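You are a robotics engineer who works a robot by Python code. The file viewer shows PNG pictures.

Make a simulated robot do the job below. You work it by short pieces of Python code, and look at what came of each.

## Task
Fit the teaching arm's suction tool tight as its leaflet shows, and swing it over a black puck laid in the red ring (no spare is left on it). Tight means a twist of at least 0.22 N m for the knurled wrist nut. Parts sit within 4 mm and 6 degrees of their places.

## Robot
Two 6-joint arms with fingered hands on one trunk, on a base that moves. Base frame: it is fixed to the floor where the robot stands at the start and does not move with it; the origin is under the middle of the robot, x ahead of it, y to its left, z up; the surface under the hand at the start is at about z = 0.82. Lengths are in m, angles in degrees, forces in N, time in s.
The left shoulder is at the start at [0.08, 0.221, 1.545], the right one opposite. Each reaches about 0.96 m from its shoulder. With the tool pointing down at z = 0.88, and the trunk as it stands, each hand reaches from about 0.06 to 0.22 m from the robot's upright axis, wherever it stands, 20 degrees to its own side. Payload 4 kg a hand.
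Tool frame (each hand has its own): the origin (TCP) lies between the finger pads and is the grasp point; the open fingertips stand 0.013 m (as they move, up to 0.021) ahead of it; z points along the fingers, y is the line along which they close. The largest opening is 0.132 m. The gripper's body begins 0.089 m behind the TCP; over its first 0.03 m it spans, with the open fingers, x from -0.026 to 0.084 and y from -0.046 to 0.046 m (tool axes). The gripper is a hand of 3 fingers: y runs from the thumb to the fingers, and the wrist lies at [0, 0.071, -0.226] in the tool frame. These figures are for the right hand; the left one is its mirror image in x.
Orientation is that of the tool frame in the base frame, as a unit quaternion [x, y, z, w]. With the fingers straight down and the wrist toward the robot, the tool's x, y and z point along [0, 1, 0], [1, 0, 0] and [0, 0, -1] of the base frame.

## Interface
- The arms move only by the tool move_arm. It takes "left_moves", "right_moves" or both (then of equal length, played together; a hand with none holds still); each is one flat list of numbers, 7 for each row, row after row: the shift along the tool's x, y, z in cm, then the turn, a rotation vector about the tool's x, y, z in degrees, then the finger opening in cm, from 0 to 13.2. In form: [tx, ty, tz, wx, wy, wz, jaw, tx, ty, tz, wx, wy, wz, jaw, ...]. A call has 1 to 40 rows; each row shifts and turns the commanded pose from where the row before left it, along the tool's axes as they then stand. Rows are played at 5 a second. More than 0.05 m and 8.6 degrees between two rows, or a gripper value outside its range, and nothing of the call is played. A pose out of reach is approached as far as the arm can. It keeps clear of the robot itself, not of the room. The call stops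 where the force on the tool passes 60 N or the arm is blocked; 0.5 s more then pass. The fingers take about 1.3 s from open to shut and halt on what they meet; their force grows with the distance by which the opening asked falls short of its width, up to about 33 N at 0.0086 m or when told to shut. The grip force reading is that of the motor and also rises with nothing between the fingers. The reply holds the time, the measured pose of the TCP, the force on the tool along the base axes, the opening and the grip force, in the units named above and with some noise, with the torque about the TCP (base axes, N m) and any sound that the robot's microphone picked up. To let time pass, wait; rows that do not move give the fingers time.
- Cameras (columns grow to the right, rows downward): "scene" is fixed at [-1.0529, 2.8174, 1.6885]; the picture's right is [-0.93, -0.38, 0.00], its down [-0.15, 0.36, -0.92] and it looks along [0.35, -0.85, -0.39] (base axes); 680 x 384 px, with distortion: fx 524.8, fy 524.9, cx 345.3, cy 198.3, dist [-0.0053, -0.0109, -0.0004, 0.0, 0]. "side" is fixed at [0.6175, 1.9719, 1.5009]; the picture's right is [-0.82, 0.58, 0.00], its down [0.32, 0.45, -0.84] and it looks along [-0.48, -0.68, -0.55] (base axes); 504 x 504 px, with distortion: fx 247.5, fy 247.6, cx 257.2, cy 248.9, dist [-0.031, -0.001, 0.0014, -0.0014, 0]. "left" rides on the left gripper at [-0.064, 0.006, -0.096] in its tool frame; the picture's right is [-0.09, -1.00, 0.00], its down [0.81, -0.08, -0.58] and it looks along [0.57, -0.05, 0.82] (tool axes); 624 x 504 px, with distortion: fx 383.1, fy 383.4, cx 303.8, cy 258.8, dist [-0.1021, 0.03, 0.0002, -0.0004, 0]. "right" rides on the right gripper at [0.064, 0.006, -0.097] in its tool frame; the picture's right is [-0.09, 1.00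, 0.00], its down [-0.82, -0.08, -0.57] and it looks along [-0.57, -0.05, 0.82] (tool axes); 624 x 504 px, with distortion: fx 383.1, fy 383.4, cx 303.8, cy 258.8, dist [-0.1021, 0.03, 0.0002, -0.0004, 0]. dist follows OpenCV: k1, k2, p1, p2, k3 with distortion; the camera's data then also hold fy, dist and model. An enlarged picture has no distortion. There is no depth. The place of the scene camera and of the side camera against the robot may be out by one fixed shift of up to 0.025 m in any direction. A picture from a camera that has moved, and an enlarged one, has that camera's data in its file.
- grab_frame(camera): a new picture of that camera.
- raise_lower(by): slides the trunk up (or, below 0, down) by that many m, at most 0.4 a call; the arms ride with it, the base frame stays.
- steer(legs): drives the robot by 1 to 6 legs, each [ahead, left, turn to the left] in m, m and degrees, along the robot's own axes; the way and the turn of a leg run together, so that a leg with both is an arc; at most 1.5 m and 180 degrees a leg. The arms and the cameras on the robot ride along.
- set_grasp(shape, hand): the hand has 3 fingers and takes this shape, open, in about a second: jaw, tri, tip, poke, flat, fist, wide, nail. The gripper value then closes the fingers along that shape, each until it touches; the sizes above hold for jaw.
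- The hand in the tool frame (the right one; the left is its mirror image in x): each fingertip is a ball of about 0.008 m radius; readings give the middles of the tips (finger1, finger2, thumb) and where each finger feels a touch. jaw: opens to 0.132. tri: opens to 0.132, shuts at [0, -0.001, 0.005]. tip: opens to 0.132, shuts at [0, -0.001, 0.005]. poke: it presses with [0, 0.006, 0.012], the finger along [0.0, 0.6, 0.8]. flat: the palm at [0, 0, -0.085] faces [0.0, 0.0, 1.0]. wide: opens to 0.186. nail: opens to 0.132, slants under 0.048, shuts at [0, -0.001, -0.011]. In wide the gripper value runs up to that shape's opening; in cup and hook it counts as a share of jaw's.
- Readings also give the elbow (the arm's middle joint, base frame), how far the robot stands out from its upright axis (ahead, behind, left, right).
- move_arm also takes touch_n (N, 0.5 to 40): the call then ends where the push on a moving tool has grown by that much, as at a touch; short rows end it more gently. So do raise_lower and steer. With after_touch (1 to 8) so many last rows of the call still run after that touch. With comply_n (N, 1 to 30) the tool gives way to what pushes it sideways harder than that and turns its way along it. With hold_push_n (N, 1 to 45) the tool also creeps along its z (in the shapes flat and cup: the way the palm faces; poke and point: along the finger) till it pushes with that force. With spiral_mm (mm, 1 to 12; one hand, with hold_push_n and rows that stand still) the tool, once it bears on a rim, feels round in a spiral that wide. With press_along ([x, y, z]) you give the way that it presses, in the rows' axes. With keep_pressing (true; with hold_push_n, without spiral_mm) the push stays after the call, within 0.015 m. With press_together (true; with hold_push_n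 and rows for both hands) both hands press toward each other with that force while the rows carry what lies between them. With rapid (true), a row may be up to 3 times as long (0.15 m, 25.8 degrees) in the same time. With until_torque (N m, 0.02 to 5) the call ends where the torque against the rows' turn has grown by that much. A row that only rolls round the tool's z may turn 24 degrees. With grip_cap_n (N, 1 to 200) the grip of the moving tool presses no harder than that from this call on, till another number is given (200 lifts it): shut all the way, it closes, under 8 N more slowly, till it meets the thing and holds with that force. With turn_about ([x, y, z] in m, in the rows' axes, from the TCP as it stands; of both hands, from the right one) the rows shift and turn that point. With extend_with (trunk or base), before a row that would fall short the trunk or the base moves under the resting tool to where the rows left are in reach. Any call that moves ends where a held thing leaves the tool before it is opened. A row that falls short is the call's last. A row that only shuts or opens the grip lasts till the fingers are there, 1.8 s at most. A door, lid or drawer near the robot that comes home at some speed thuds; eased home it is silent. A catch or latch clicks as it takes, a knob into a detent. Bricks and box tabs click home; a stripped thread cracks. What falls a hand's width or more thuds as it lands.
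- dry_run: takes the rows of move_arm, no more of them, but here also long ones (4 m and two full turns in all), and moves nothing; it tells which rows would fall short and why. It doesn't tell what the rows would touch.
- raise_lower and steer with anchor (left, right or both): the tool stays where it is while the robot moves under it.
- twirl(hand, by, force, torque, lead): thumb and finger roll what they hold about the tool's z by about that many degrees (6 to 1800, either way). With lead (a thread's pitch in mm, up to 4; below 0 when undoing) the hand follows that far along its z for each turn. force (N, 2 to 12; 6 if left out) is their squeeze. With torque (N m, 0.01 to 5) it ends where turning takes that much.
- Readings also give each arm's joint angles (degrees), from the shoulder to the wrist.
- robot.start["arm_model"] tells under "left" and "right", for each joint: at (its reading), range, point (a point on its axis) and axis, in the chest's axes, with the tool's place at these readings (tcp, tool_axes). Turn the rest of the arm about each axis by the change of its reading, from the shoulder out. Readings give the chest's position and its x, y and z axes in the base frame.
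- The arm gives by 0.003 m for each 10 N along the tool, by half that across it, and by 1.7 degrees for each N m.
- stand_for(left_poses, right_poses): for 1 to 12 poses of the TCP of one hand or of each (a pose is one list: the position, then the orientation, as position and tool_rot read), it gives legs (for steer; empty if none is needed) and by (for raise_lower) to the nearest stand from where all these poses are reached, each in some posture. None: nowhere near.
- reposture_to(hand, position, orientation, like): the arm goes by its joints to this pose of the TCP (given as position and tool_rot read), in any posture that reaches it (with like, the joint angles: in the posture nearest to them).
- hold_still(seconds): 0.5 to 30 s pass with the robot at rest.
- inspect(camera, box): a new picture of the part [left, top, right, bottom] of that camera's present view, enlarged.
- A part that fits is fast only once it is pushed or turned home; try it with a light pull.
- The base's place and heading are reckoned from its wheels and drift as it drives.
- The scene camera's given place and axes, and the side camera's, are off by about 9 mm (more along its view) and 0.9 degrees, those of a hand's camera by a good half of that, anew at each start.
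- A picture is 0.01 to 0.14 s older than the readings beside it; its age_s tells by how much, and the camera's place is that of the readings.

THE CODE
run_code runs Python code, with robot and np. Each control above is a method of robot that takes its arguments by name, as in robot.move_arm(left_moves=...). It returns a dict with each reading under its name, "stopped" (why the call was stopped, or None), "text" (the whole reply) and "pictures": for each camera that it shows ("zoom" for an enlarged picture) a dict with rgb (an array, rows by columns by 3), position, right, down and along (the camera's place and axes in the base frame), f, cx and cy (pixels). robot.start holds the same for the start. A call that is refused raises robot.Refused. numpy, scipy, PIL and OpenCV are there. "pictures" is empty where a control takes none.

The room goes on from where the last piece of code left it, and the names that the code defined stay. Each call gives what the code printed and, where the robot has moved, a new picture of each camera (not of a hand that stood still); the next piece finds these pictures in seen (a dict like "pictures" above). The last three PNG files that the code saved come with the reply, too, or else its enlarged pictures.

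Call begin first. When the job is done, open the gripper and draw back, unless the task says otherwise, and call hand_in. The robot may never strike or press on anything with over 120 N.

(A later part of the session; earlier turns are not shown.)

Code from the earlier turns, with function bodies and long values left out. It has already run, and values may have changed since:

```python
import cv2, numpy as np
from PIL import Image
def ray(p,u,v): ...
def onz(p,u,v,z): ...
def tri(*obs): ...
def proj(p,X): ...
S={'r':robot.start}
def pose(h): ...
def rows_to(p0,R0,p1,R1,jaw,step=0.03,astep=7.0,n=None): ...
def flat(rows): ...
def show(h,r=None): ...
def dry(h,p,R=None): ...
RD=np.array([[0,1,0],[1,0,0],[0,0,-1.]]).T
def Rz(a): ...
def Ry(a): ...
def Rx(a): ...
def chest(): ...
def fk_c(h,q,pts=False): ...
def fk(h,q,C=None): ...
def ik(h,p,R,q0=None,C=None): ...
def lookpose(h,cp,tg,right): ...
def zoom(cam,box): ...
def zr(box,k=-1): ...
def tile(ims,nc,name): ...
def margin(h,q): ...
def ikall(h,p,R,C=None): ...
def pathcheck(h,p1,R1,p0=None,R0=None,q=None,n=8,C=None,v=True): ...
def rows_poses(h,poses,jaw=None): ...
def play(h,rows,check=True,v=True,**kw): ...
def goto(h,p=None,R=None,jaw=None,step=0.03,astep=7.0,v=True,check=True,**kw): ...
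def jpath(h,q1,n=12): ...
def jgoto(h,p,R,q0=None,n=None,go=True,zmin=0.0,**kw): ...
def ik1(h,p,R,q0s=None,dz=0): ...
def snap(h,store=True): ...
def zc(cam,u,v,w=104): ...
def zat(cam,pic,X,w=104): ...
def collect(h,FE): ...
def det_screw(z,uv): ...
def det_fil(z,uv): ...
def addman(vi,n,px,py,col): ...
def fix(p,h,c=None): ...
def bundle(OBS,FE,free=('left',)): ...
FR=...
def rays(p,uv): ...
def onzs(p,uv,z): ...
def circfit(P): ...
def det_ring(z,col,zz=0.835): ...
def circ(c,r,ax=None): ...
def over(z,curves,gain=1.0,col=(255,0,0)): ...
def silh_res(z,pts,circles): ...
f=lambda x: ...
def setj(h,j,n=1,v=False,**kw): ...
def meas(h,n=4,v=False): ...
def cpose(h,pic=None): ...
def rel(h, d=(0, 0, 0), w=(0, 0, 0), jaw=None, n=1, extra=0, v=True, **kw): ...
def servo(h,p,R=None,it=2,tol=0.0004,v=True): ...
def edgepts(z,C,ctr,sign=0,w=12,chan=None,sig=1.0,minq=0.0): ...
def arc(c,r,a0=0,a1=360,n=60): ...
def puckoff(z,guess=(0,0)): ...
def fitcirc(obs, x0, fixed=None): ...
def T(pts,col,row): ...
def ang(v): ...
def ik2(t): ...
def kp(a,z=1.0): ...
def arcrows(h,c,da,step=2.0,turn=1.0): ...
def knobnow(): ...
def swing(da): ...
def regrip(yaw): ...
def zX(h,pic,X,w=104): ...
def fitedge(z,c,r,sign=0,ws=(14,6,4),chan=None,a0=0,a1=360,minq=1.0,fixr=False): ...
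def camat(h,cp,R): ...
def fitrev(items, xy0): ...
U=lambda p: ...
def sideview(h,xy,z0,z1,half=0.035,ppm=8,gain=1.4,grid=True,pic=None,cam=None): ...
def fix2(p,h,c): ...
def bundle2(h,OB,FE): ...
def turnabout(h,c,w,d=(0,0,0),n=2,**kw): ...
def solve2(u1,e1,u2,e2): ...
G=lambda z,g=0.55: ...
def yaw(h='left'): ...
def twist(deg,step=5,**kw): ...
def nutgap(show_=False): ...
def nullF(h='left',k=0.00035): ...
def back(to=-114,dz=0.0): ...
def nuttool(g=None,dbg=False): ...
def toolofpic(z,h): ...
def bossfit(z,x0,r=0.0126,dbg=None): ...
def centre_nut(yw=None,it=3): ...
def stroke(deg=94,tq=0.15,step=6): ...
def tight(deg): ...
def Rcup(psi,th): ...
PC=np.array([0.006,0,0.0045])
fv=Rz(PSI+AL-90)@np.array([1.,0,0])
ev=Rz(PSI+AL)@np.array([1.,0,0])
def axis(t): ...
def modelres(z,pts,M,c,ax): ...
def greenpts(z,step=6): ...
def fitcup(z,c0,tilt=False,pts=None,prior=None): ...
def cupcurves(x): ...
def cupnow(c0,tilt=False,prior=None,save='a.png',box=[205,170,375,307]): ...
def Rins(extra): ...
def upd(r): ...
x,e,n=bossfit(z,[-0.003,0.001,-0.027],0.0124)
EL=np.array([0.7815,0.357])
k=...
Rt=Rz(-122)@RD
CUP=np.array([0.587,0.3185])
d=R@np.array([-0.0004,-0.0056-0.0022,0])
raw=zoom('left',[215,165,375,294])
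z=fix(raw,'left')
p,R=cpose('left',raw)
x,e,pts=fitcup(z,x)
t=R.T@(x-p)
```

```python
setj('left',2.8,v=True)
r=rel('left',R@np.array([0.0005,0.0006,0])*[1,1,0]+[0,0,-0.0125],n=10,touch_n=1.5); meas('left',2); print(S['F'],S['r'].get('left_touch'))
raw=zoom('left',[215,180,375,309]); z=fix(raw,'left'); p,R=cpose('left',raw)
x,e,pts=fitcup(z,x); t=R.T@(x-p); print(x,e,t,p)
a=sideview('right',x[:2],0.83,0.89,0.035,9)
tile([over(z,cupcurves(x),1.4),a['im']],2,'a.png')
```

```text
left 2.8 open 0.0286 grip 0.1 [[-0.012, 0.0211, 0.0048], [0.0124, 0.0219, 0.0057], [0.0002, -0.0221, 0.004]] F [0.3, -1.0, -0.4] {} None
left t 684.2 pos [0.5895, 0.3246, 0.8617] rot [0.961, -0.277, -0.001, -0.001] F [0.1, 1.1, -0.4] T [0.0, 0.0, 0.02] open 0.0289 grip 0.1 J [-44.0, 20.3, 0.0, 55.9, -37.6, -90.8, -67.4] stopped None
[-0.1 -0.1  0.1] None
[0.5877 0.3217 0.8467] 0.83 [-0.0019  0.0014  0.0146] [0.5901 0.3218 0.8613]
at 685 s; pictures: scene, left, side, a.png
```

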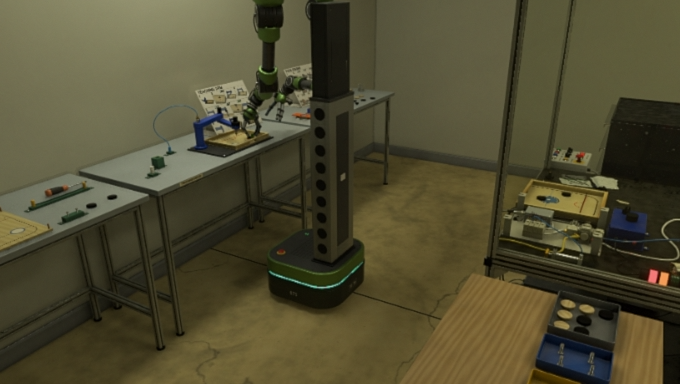

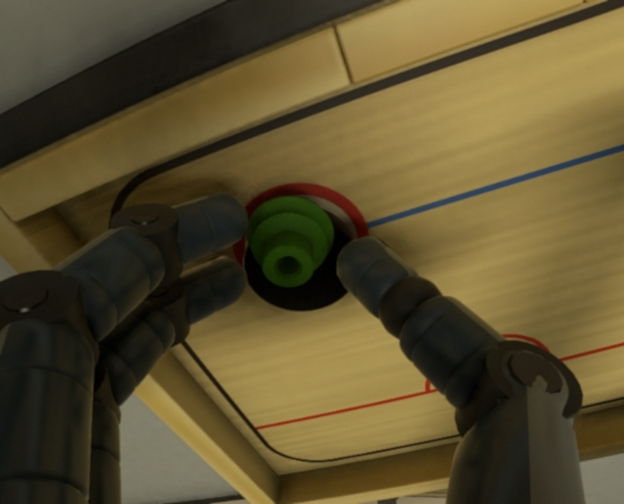

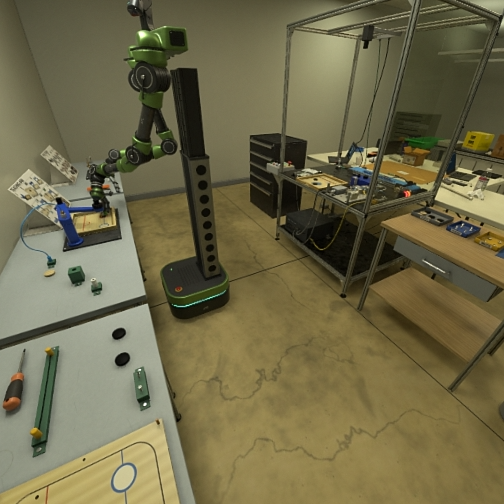

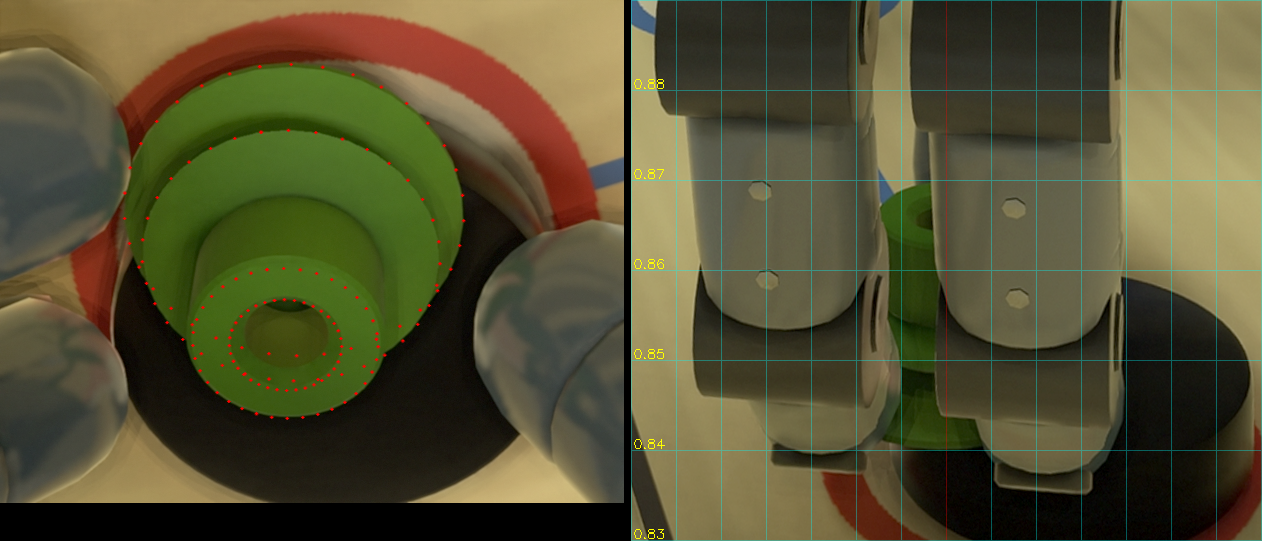

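```python
r=rel('left',R@np.array([-0.0012,-0.0004,0])*[1,1,0]+[0,0,-0.0028],n=5,touch_n=1.5); meas('left',3); print(S['F'],S['r'].get('left_touch'))
raw=zoom('left',[215,180,375,309]); z=fix(raw,'left'); p,R=cpose('left',raw)
x,e,pts=fitcup(z,x); t=R.T@(x-p); print(x,e,t,p)
Image.fromarray(over(z,cupcurves(x),1.4)).save('a.png')
```

```text
left t 686.5 pos [0.5892, 0.3249, 0.8588] rot [0.961, -0.276, -0.001, -0.001] F [-0.4, 0.0, 0.4] T [0.03, 0.01, 0.01] open 0.0289 grip 0.0 J [-44.1, 20.4, 0.0, 55.3, -37.6, -90.4, -67.0] stopped None
[-0.4     0.0667  0.3333] None
[0.5879 0.3218 0.8465] 0.87 [-0.0012  0.0013  0.0117] [0.5897 0.3223 0.8582]
at 688 s; pictures: scene, left, side, a.png
```

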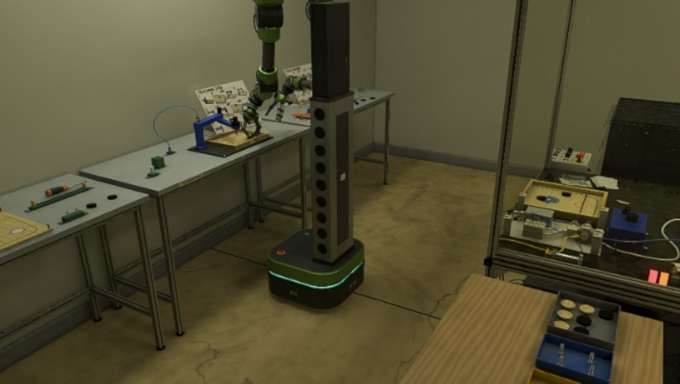

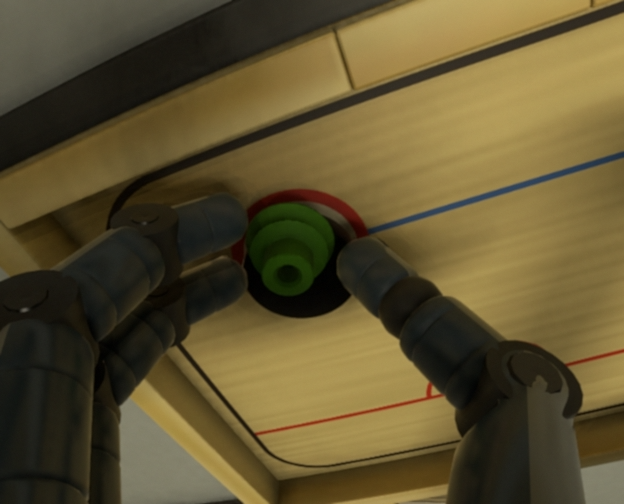

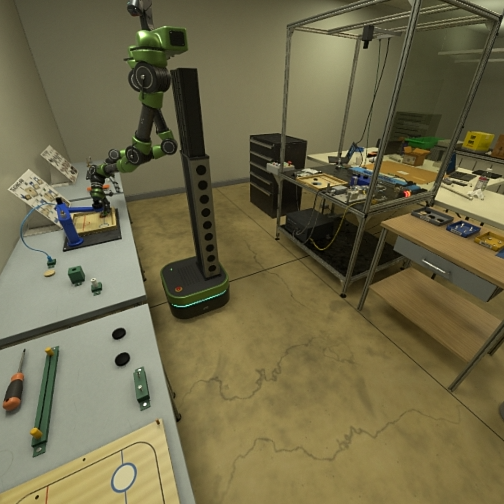

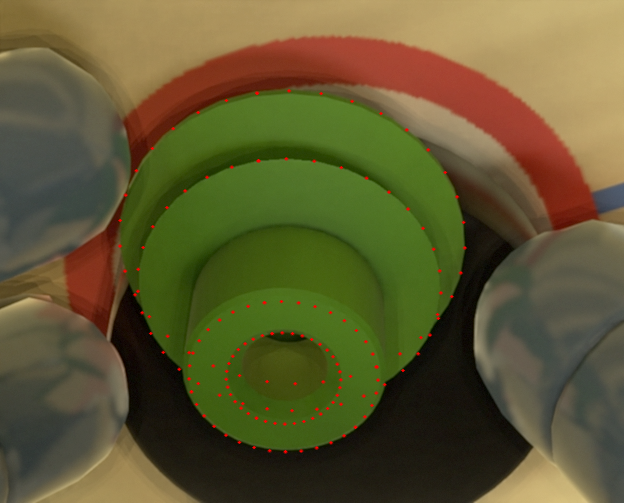

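```python
r=setj('left',1.0,n=2,v=True,grip_cap_n=6); meas('left',3); print(S['F'],S['tips'],S['r'].get('left_touch'),S['r']['left_grip_force'])
z0=fix(zoom('left',[215,180,375,309]),'left')
a=sideview('right',x[:2],0.83,0.89,0.035,9)
tile([over(z0,cupcurves(x),1.4),a['im']],2,'a.png')
```

```text
left 1.0 open 0.0214 grip 6.1 [[-0.0122, 0.0148, 0.0047], [0.0122, 0.0188, 0.0061], [-0.0003, -0.0203, 0.0036]] F [1.0, 0.7, 2.2] {'left_touch': [[-0.0076, 0.0099, 0.0074], [0.0131, 0.0185, 0.0135], [0.0032, -0.0197, 0.0127]]} None
[0.1 0.3 2.6] [[-0.0122  0.0148  0.0047]
 [ 0.0122  0.0188  0.0061]
 [-0.0003 -0.0203  0.0036]] [[-0.0065, 0.0102, 0.0066], [0.0135, 0.0177, 0.0142], [0.0038, -0.0193, 0.013]] 6.3
at 691 s; pictures: scene, left, side, a.png
```

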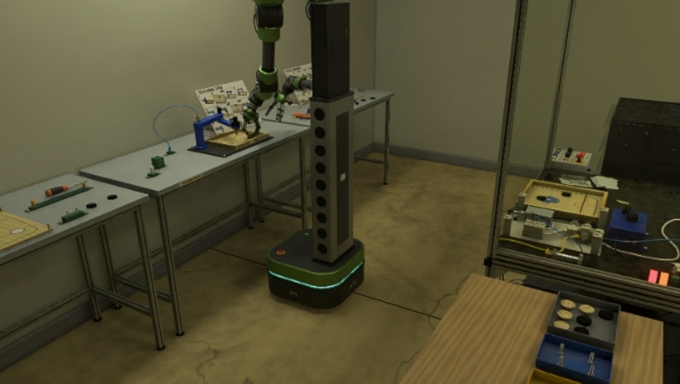

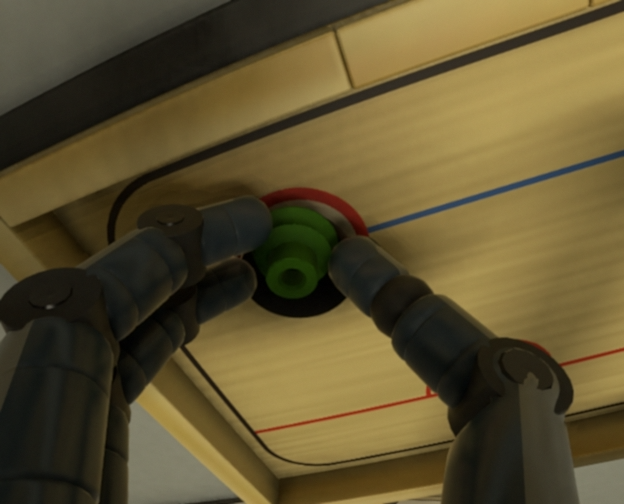

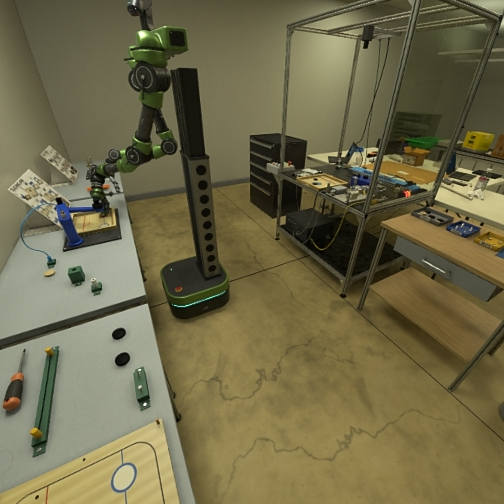

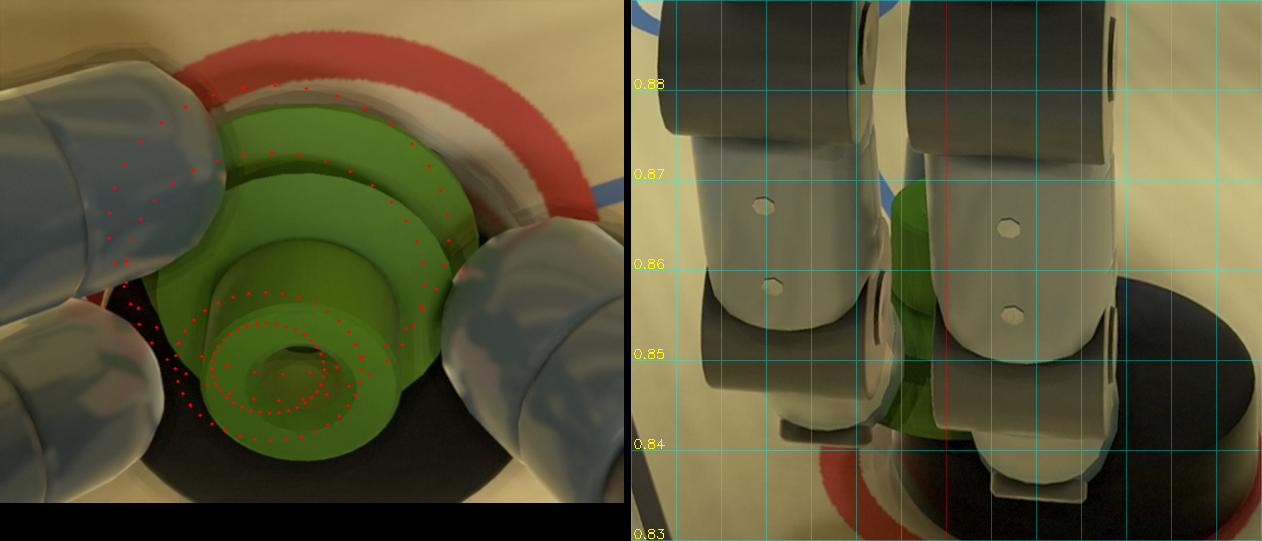

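```python
setj('left',2.8,v=True)
rel('left',R@np.array([0.0003,-0.001,0])*[1,1,0]+[0,0,0.0014],n=1,extra=2); meas('left',1)
raw=zoom('left',[215,180,375,309]); z=fix(raw,'left'); p,R=cpose('left',raw)
x,e,pts=fitcup(z,x); t=R.T@(x-p); print(x,e,t,p)
r=setj('left',1.0,n=2,v=True,grip_cap_n=6); meas('left',3); print(S['F'],S['tips'],S['r'].get('left_touch'),S['r']['left_grip_force'])
z0=fix(zoom('left',[215,180,375,309]),'left')
tile([over(z,cupcurves(x),1.4),G(z0,.7)],2,'a.png')
```

```text
left 2.8 open 0.0279 grip 0.0 [[-0.0118, 0.0222, 0.0054], [0.0127, 0.0237, 0.0058], [-0.0006, -0.0224, 0.0049]] F [0.1, 0.3, 0.3] {} None
left t 692.6 pos [0.5907, 0.3249, 0.861] rot [0.961, -0.277, -0.001, -0.001] F [-0.1, -0.6, 0.0] T [0.03, 0.01, 0.0] open 0.0276 grip 0.1 J [-44.0, 20.2, 0.0, 55.6, -37.6, -90.5, -67.2] stopped None
[0.5901 0.3227 0.8456] 0.78 [0.0006 0.0014 0.013 ] [0.5903 0.3242 0.8586]
left 1.0 open 0.0192 grip 6.1 [[-0.012, 0.0145, 0.0046], [0.0116, 0.0202, 0.0061], [0.0004, -0.0181, 0.0044]] F [0.7, 0.5, 2.2] {'left_touch': [[-0.0073, 0.0099, 0.0076], [0.0128, 0.0205, 0.014], [0.0046, -0.0184, 0.0128]]} None
[0.6333 0.5    1.3667] [[-0.012   0.0145  0.0046]
 [ 0.0116  0.0202  0.0061]
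 [ 0.0004 -0.0181  0.0044]] [[-0.0074, 0.011, 0.0064], [0.0129, 0.0196, 0.014], [0.0037, -0.0179, 0.0126]] 6.2
at 696 s; pictures: scene, side, a.png
```

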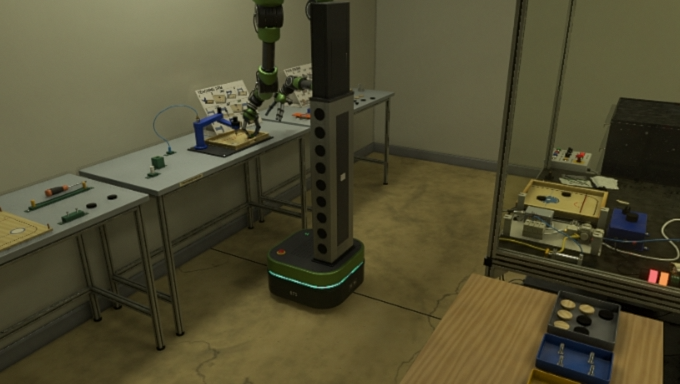

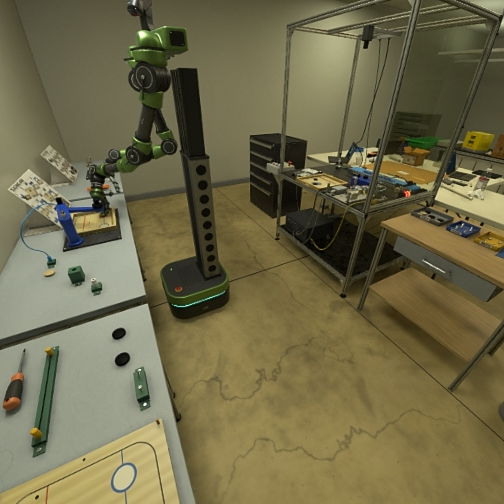

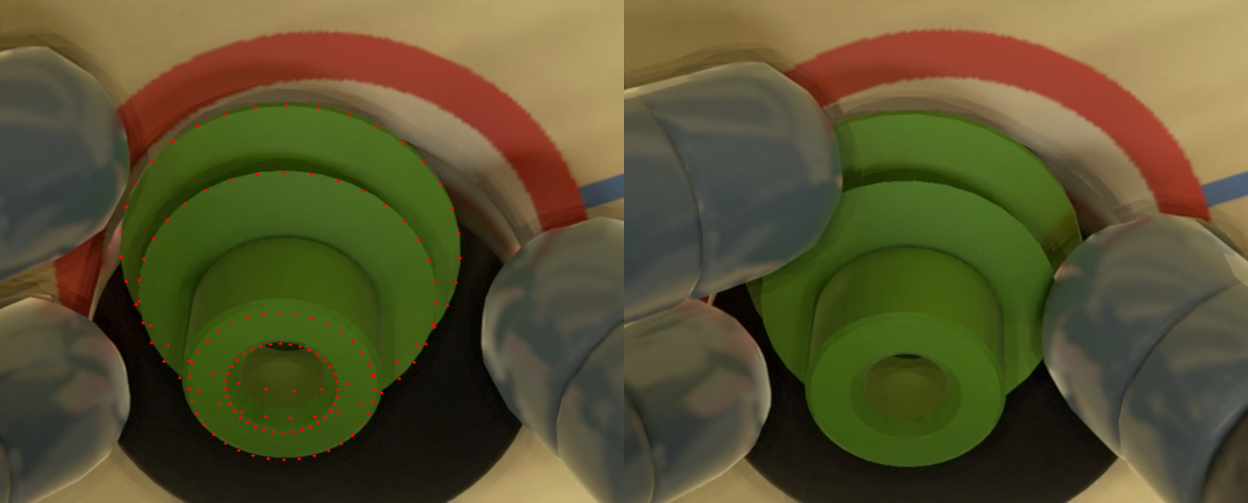

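```python
setj('left',2.7,v=True)
rel('left',[0,0,0.0016],n=1,extra=2)
setj('left',1.95,v=True,grip_cap_n=6)
raw=zoom('left',[215,180,375,309]); z=fix(raw,'left'); p,R=cpose('left',raw)
x,e,pts=fitcup(z,x); t=R.T@(x-p); print(x,e,t,p)
Image.fromarray(over(z,cupcurves(x),1.4)).save('a.png')
```

```text
left 2.7 open 0.0289 grip 0.1 [[-0.012, 0.0214, 0.0052], [0.0118, 0.0215, 0.0048], [0.0, -0.0232, 0.004]] F [0.1, 0.4, 0.9] {} None
left t 697.3 pos [0.5896, 0.325, 0.8605] rot [0.961, -0.276, -0.001, -0.001] F [-0.4, 0.2, 0.0] T [0.01, -0.02, 0.03] open 0.0289 grip 0.1 J [-43.9, 20.2, 0.0, 56.0, -37.6, -90.7, -67.4] stopped None
left 1.95 open 0.0204 grip 0.0 [[-0.012, 0.0184, 0.0046], [0.0121, 0.0178, 0.0054], [-0.0003, -0.0196, 0.0041]] F [0.0, -0.1, 1.0] {} None
[0.5902 0.3228 0.8458] 0.78 [0.0011 0.0016 0.0144] [0.5901 0.3247 0.8603]
at 699 s; pictures: scene, side, a.png
```

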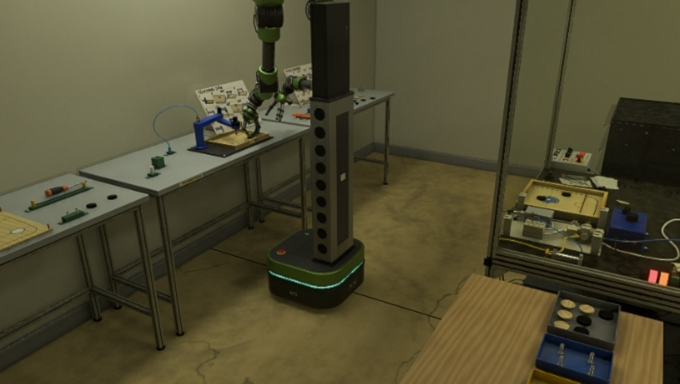

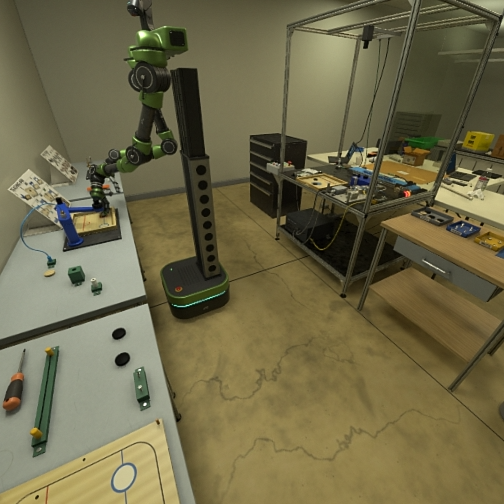

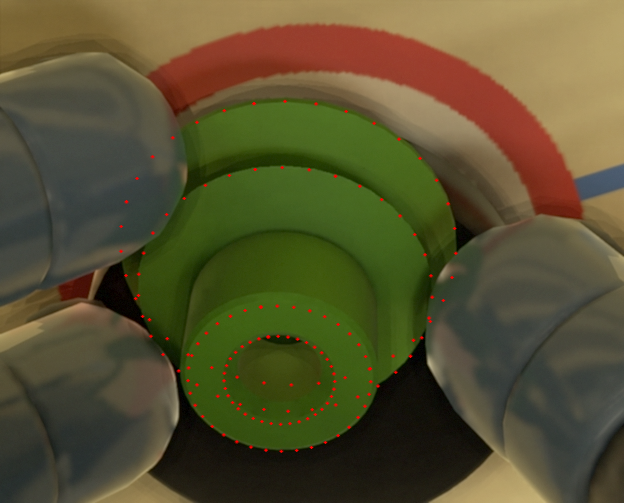

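```python
r=setj('left',0.9,n=2,v=True,grip_cap_n=6); meas('left',3); print(S['F'],S['tips'],S['r'].get('left_touch'),S['r']['left_grip_force'])
z0=fix(zoom('left',[215,180,375,309]),'left')
rel('left',[0,0,0.004],n=3,extra=2); meas('left',6); print(S['F'],S['tips'],S['r'].get('left_touch'),S['r']['left_grip_force'])
z1=fix(zoom('left',[215,180,375,309]),'left')
a=sideview('right',x[:2],0.83,0.885,0.035,9)
tile([G(z0,.7),G(z1,.7),a['im']],3,'a.png')
```

```text
left 0.9 open 0.0167 grip 6.0 [[-0.0115, 0.0147, 0.0051], [0.0113, 0.0157, 0.0045], [-0.0006, -0.0158, 0.0037]] F [0.7, 1.3, 0.4] {'left_touch': [[-0.0076, 0.0123, 0.0096], [0.0081, 0.0107, 0.0071], [0.0003, -0.0094, 0.0069]]} None
[ 0.3    -0.1667  0.5333] [[-0.0115  0.0147  0.0051]
 [ 0.0113  0.0157  0.0045]
 [-0.0006 -0.0158  0.0037]] [[-0.0072, 0.0119, 0.0098], [0.008, 0.0108, 0.0071], [0.0012, -0.0101, 0.0075]] 5.1
left t 702.4 pos [0.5903, 0.3258, 0.8663] rot [0.961, -0.276, -0.001, -0.001] F [0.1, -0.6, 1.1] T [-0.02, -0.02, -0.01] open 0.0146 grip 5.0 J [-43.9, 19.7, 0.0, 57.4, -37.6, -91.5, -68.1] stopped None
[-0.1333  0.0167  0.7333] [[-0.0125  0.014   0.0053]
 [ 0.012   0.0149  0.0053]
 [-0.0002 -0.0153  0.0032]] [[-0.0073, 0.0133, 0.0128], [0.0068, 0.0127, 0.0132], [0.0011, -0.0078, 0.0071]] 4.9
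at 705 s; pictures: scene, left, side, a.png
```

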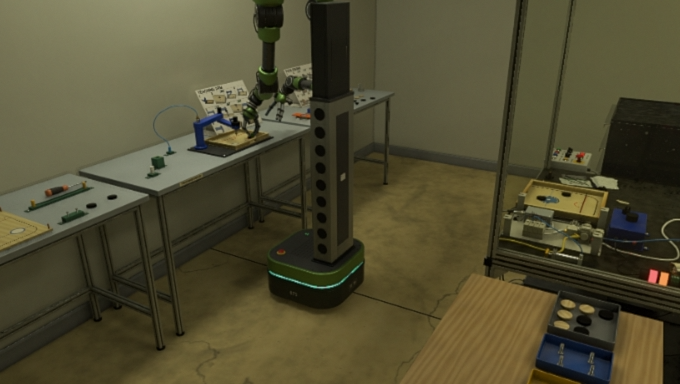

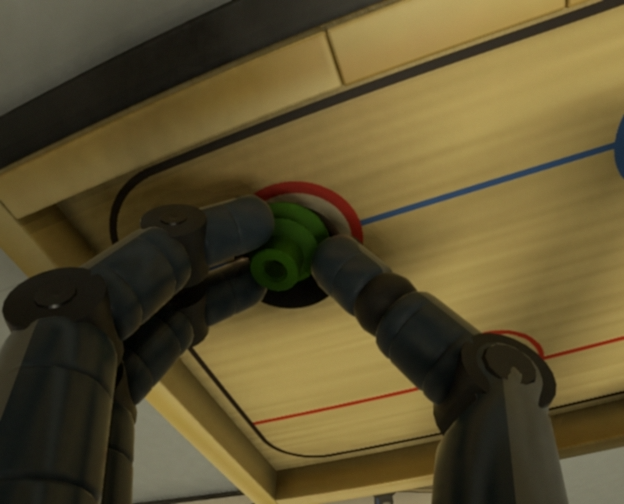

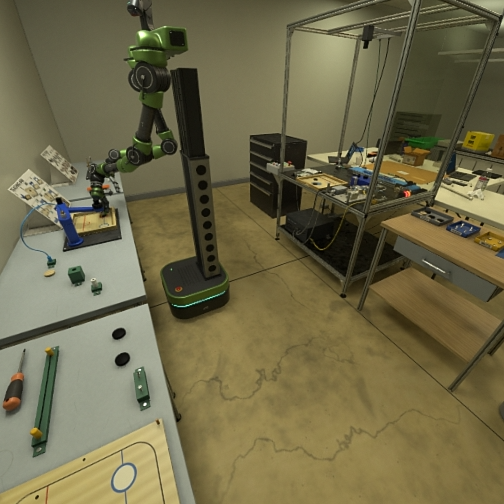

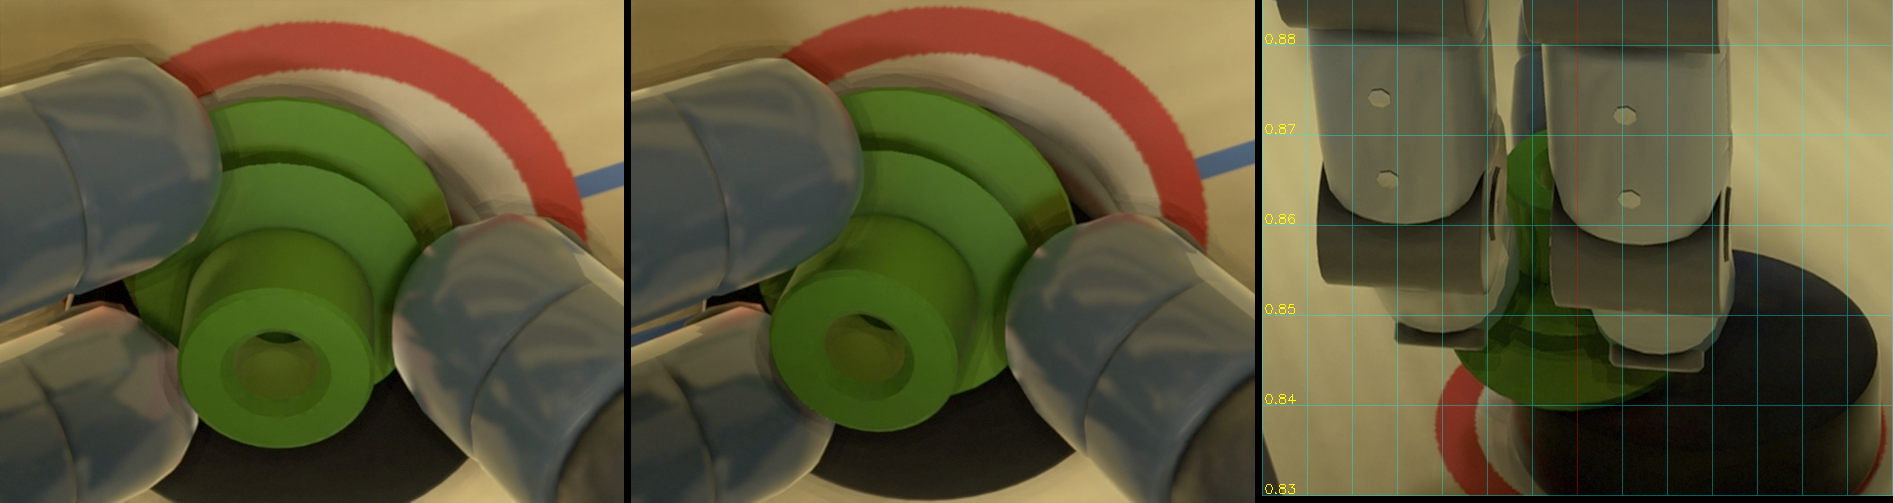

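```python
import inspect as _i
r=robot.hold_still(seconds=0.5)
print(r['text'])
```

```text
clock: 706.0
left_position: [0.5903, 0.3257, 0.8663]
left_tool_rot: [0.961, -0.276, -0.001, -0.001]
left_ft_force: [-0.2, -0.4, 0.5]
left_mean force: [-0.35, 0.07, 0.68]
left_torque: [0.0, 0.0, -0.01]
left_opening: 0.0146
left_grip_force: 5.3
left_shape: jaw
left_fingertips: [[-0.0125, 0.014, 0.0053], [0.012, 0.0149, 0.0053], [-0.0002, -0.0153, 0.0032]]
left_touch: [[-0.0068, 0.013, 0.013], [0.0068, 0.0132, 0.0129], [0.0012, -0.0084, 0.0065]]
left_joint angles: [-43.9, 19.7, 0.0, 57.4, -37.6, -91.5, -68.1]
left_elbow: [0.3442, 0.5147, 1.204]
right_position: [0.536, 0.1706, 0.9411]
right_tool_rot: [-0.475, 0.841, 0.128, 0.225]
right_ft_force: [-0.4, 0.6, -0.4]
right_mean force: [0.09, 0.18, -0.04]
right_torque: [0.03, 0.0, -0.01]
right_opening: 0.1321
right_grip_force: 0.0
right_shape: jaw
right_fingertips: [[0.0122, 0.0744, 0.0051], [-0.0126, 0.0732, 0.0056], [-0.0005, -0.0754, 0.0044]]
right_joint angles: [15.8, -20.9, 0.0, 109.8, 23.2, -45.0, -169.9]
right_elbow: [0.1004, 0.2366, 1.1818]
trunk travel left (down, up): [-0.798, 0.042]
robot x, y, heading: [0.1349, 0.4292, -6.1]
stands out: [0.51, 0.29, 0.321, 0.344]
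chest position: [0.1382, 0.4288, 1.5453]
chest axes: [[0.994, -0.1092, -0.0014], [0.1092, 0.994, 0.0008], [0.0013, -0.001, 1.0]]
at 706 s; pictures: scene, side
```

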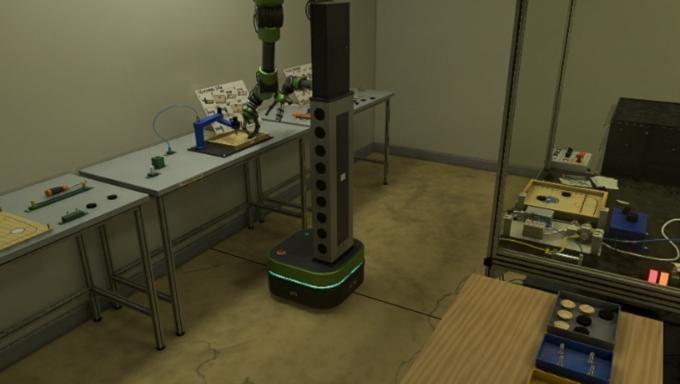

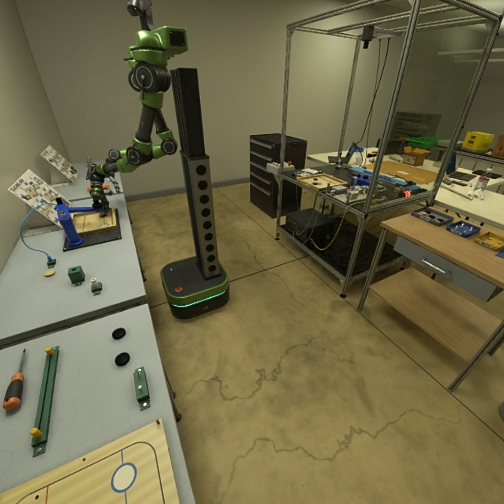

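```python
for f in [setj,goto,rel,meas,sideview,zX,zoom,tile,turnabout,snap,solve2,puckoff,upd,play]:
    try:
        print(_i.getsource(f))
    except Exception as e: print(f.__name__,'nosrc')
pl=snap('left'); pr=snap('right')
print(type(pl), pl.keys() if hasattr(pl,'keys') else '')
X=np.array([0.590,0.324,0.858])
a=zX('left',pl,X,104); b=zX('right',pr,X,104)
print(type(a))
```

```text
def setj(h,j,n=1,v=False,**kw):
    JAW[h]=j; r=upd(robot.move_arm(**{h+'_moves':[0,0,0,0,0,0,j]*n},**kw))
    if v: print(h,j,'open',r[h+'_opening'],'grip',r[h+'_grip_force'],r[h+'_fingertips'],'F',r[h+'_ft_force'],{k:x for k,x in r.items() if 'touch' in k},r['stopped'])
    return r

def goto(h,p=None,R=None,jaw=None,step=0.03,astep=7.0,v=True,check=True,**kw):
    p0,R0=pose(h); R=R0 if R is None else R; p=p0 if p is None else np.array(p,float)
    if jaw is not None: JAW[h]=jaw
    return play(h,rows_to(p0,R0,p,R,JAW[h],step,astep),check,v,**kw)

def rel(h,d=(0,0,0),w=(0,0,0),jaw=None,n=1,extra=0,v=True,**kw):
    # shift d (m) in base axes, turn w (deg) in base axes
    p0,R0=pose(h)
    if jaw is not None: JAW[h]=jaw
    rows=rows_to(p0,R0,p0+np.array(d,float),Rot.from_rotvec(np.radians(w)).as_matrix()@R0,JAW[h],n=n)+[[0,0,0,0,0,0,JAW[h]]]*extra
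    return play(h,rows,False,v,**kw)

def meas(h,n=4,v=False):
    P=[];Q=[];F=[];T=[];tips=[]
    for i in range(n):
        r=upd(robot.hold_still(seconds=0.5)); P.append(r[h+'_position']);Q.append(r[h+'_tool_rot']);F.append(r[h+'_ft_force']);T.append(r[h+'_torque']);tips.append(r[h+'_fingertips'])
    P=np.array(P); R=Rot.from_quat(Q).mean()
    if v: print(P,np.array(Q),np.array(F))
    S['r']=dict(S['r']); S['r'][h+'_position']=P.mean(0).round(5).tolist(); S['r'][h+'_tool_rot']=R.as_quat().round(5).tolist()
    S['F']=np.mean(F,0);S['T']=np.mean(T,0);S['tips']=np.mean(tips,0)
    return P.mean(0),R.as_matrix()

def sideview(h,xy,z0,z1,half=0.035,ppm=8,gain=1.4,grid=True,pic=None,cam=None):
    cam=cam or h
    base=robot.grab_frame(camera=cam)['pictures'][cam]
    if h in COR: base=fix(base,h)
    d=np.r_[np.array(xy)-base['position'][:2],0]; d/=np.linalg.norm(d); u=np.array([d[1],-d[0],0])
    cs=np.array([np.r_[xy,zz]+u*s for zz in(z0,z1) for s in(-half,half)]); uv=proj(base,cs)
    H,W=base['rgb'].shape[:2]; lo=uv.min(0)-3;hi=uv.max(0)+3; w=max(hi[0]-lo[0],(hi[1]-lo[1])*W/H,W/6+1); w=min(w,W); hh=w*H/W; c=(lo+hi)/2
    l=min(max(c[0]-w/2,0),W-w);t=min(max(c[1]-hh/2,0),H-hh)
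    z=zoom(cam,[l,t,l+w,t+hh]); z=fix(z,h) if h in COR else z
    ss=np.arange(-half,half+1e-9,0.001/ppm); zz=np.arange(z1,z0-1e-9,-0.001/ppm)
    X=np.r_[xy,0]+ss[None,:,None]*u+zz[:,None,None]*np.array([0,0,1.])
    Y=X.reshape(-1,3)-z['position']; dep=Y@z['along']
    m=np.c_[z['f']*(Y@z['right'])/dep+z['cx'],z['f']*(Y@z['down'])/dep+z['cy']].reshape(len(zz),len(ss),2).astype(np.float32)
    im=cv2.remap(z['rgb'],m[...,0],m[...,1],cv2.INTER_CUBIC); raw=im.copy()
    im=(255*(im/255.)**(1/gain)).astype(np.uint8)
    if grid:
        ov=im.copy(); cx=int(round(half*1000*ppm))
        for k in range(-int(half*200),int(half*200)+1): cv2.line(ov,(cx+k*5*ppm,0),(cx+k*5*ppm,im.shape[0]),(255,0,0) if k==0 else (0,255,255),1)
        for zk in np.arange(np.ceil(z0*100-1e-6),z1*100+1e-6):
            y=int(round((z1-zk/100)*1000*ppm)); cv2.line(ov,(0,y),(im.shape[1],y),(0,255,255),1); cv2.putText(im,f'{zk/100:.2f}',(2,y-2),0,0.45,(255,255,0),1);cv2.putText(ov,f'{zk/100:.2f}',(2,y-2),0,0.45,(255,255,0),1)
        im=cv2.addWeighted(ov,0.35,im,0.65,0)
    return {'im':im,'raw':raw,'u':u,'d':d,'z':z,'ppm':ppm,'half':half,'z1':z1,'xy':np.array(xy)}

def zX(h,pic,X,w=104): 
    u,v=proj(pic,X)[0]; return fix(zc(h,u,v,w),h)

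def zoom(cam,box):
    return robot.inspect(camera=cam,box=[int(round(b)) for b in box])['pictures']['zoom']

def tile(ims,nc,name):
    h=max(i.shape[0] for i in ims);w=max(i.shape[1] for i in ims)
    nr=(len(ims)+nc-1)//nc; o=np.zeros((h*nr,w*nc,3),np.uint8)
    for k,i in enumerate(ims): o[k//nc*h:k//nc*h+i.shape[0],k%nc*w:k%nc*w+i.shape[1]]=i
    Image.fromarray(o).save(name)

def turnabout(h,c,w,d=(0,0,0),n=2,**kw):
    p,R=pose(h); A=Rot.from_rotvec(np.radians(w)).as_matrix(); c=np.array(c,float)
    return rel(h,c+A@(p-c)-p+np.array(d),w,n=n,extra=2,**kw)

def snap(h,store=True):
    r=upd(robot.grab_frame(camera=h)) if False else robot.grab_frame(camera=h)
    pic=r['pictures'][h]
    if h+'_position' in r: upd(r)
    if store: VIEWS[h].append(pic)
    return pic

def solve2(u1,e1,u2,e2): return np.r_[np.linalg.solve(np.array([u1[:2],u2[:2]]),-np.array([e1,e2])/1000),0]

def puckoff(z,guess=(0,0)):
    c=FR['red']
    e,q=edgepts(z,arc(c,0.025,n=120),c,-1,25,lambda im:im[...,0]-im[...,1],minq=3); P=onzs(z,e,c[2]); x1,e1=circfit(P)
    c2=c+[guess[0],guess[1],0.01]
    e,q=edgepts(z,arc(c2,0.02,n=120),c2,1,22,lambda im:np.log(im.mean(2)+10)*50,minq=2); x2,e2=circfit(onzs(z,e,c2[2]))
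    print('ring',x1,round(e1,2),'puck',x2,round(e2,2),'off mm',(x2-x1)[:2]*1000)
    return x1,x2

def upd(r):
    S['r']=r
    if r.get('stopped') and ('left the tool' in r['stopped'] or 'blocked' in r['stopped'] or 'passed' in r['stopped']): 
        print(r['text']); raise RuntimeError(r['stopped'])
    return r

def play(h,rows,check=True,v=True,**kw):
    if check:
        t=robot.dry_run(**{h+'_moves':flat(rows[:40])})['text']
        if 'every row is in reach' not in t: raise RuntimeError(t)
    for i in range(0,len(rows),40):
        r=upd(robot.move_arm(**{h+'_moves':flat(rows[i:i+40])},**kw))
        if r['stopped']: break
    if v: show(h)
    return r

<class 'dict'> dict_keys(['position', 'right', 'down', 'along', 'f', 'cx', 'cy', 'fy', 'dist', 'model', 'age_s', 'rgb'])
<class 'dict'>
at 706 s; pictures: 1158_zoom.png, 1159_zoom.png
```

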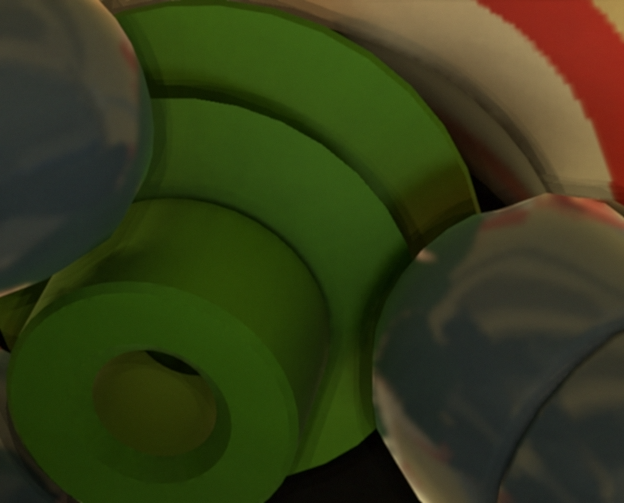

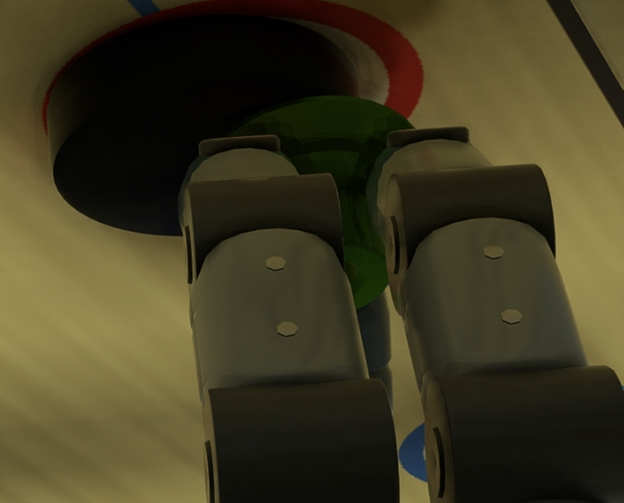

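```python
tile([pl['rgb'],pr['rgb'][::-1,::-1]],2,'a.png')
sv=sideview('right',(0.590,0.324),0.83,0.89,half=0.045,ppm=8,gain=1.8)
Image.fromarray(sv['im']).save('b.png')
print(sv['u'],sv['d'])
p,R=pose('left'); print(p,R)
z=zX('left',pl,X,220); Image.fromarray((255*(z['rgb']/255.)**(1/1.6)).astype(np.uint8)).save('c.png')
```

```text
[ 0.9096 -0.4155  0.    ] [0.4155 0.9096 0.    ]
[0.5903 0.3257 0.8663] [[ 0.8476 -0.5306 -0.0014]
 [-0.5306 -0.8476  0.0025]
 [-0.0025 -0.0014 -1.    ]]
at 706 s; pictures: a.png, b.png, c.png
```

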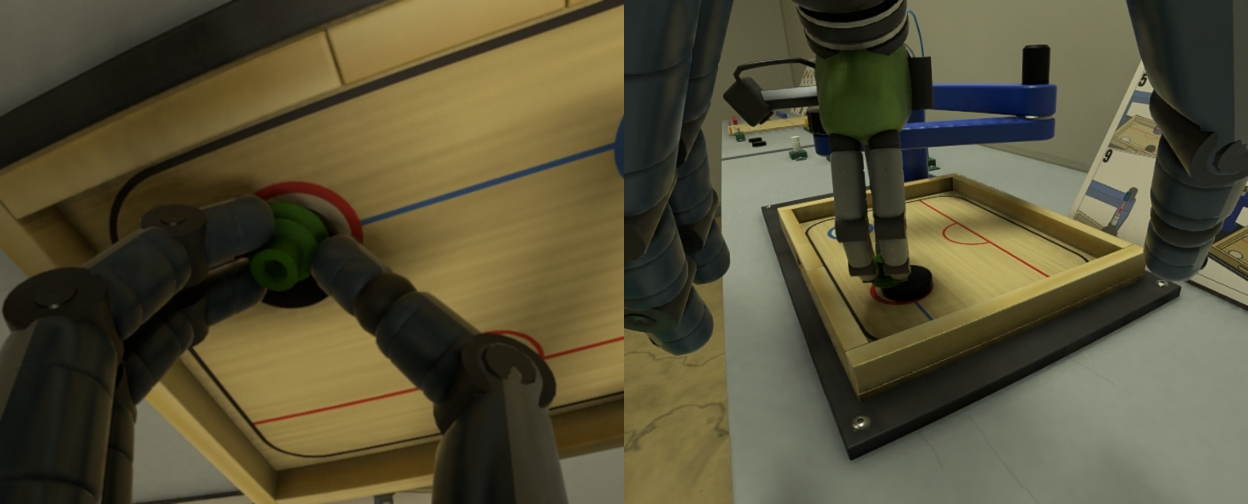

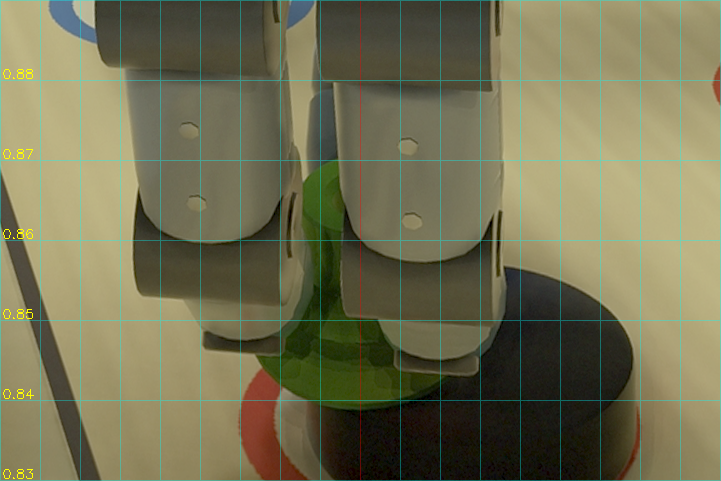

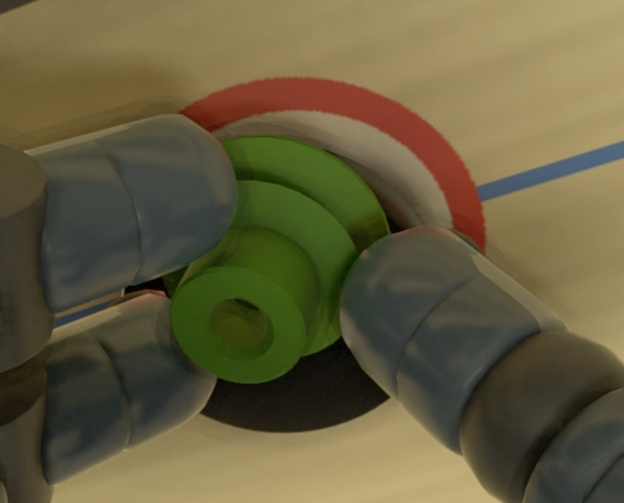

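```python
print(fv,ev,FR,PC)
Image.fromarray(cv2.resize((255*(pr['rgb'][::-1,::-1]/255.)**(1/1.4)).astype(np.uint8),None,fx=2,fy=2,interpolation=cv2.INTER_CUBIC)).save('a.png')
Image.fromarray(cv2.resize((255*(pl['rgb']/255.)**(1/1.4)).astype(np.uint8),None,fx=2,fy=2,interpolation=cv2.INTER_CUBIC)).save('b.png')
```

```text
[-0.9478  0.319   0.    ] [-0.319  -0.9478  0.    ] {'red': array([0.5991, 0.3218, 0.8354]), 's1': array([0.519 , 0.2259, 0.8318]), 's3': array([0.7656, 0.1982, 0.8324]), 'j1': array([0.7069, 0.3401, 0.8358]), 'j2': array([0.7137, 0.4   , 0.8356]), 'lc': array([0.8223, 0.3299, 0.8308]), 'puck': array([0.6404, 0.1505, 0.83  ]), 'blue': array([0.6148, 0.4621, 0.8345])} [0.006  0.     0.0045]
at 706 s; pictures: a.png, b.png
```

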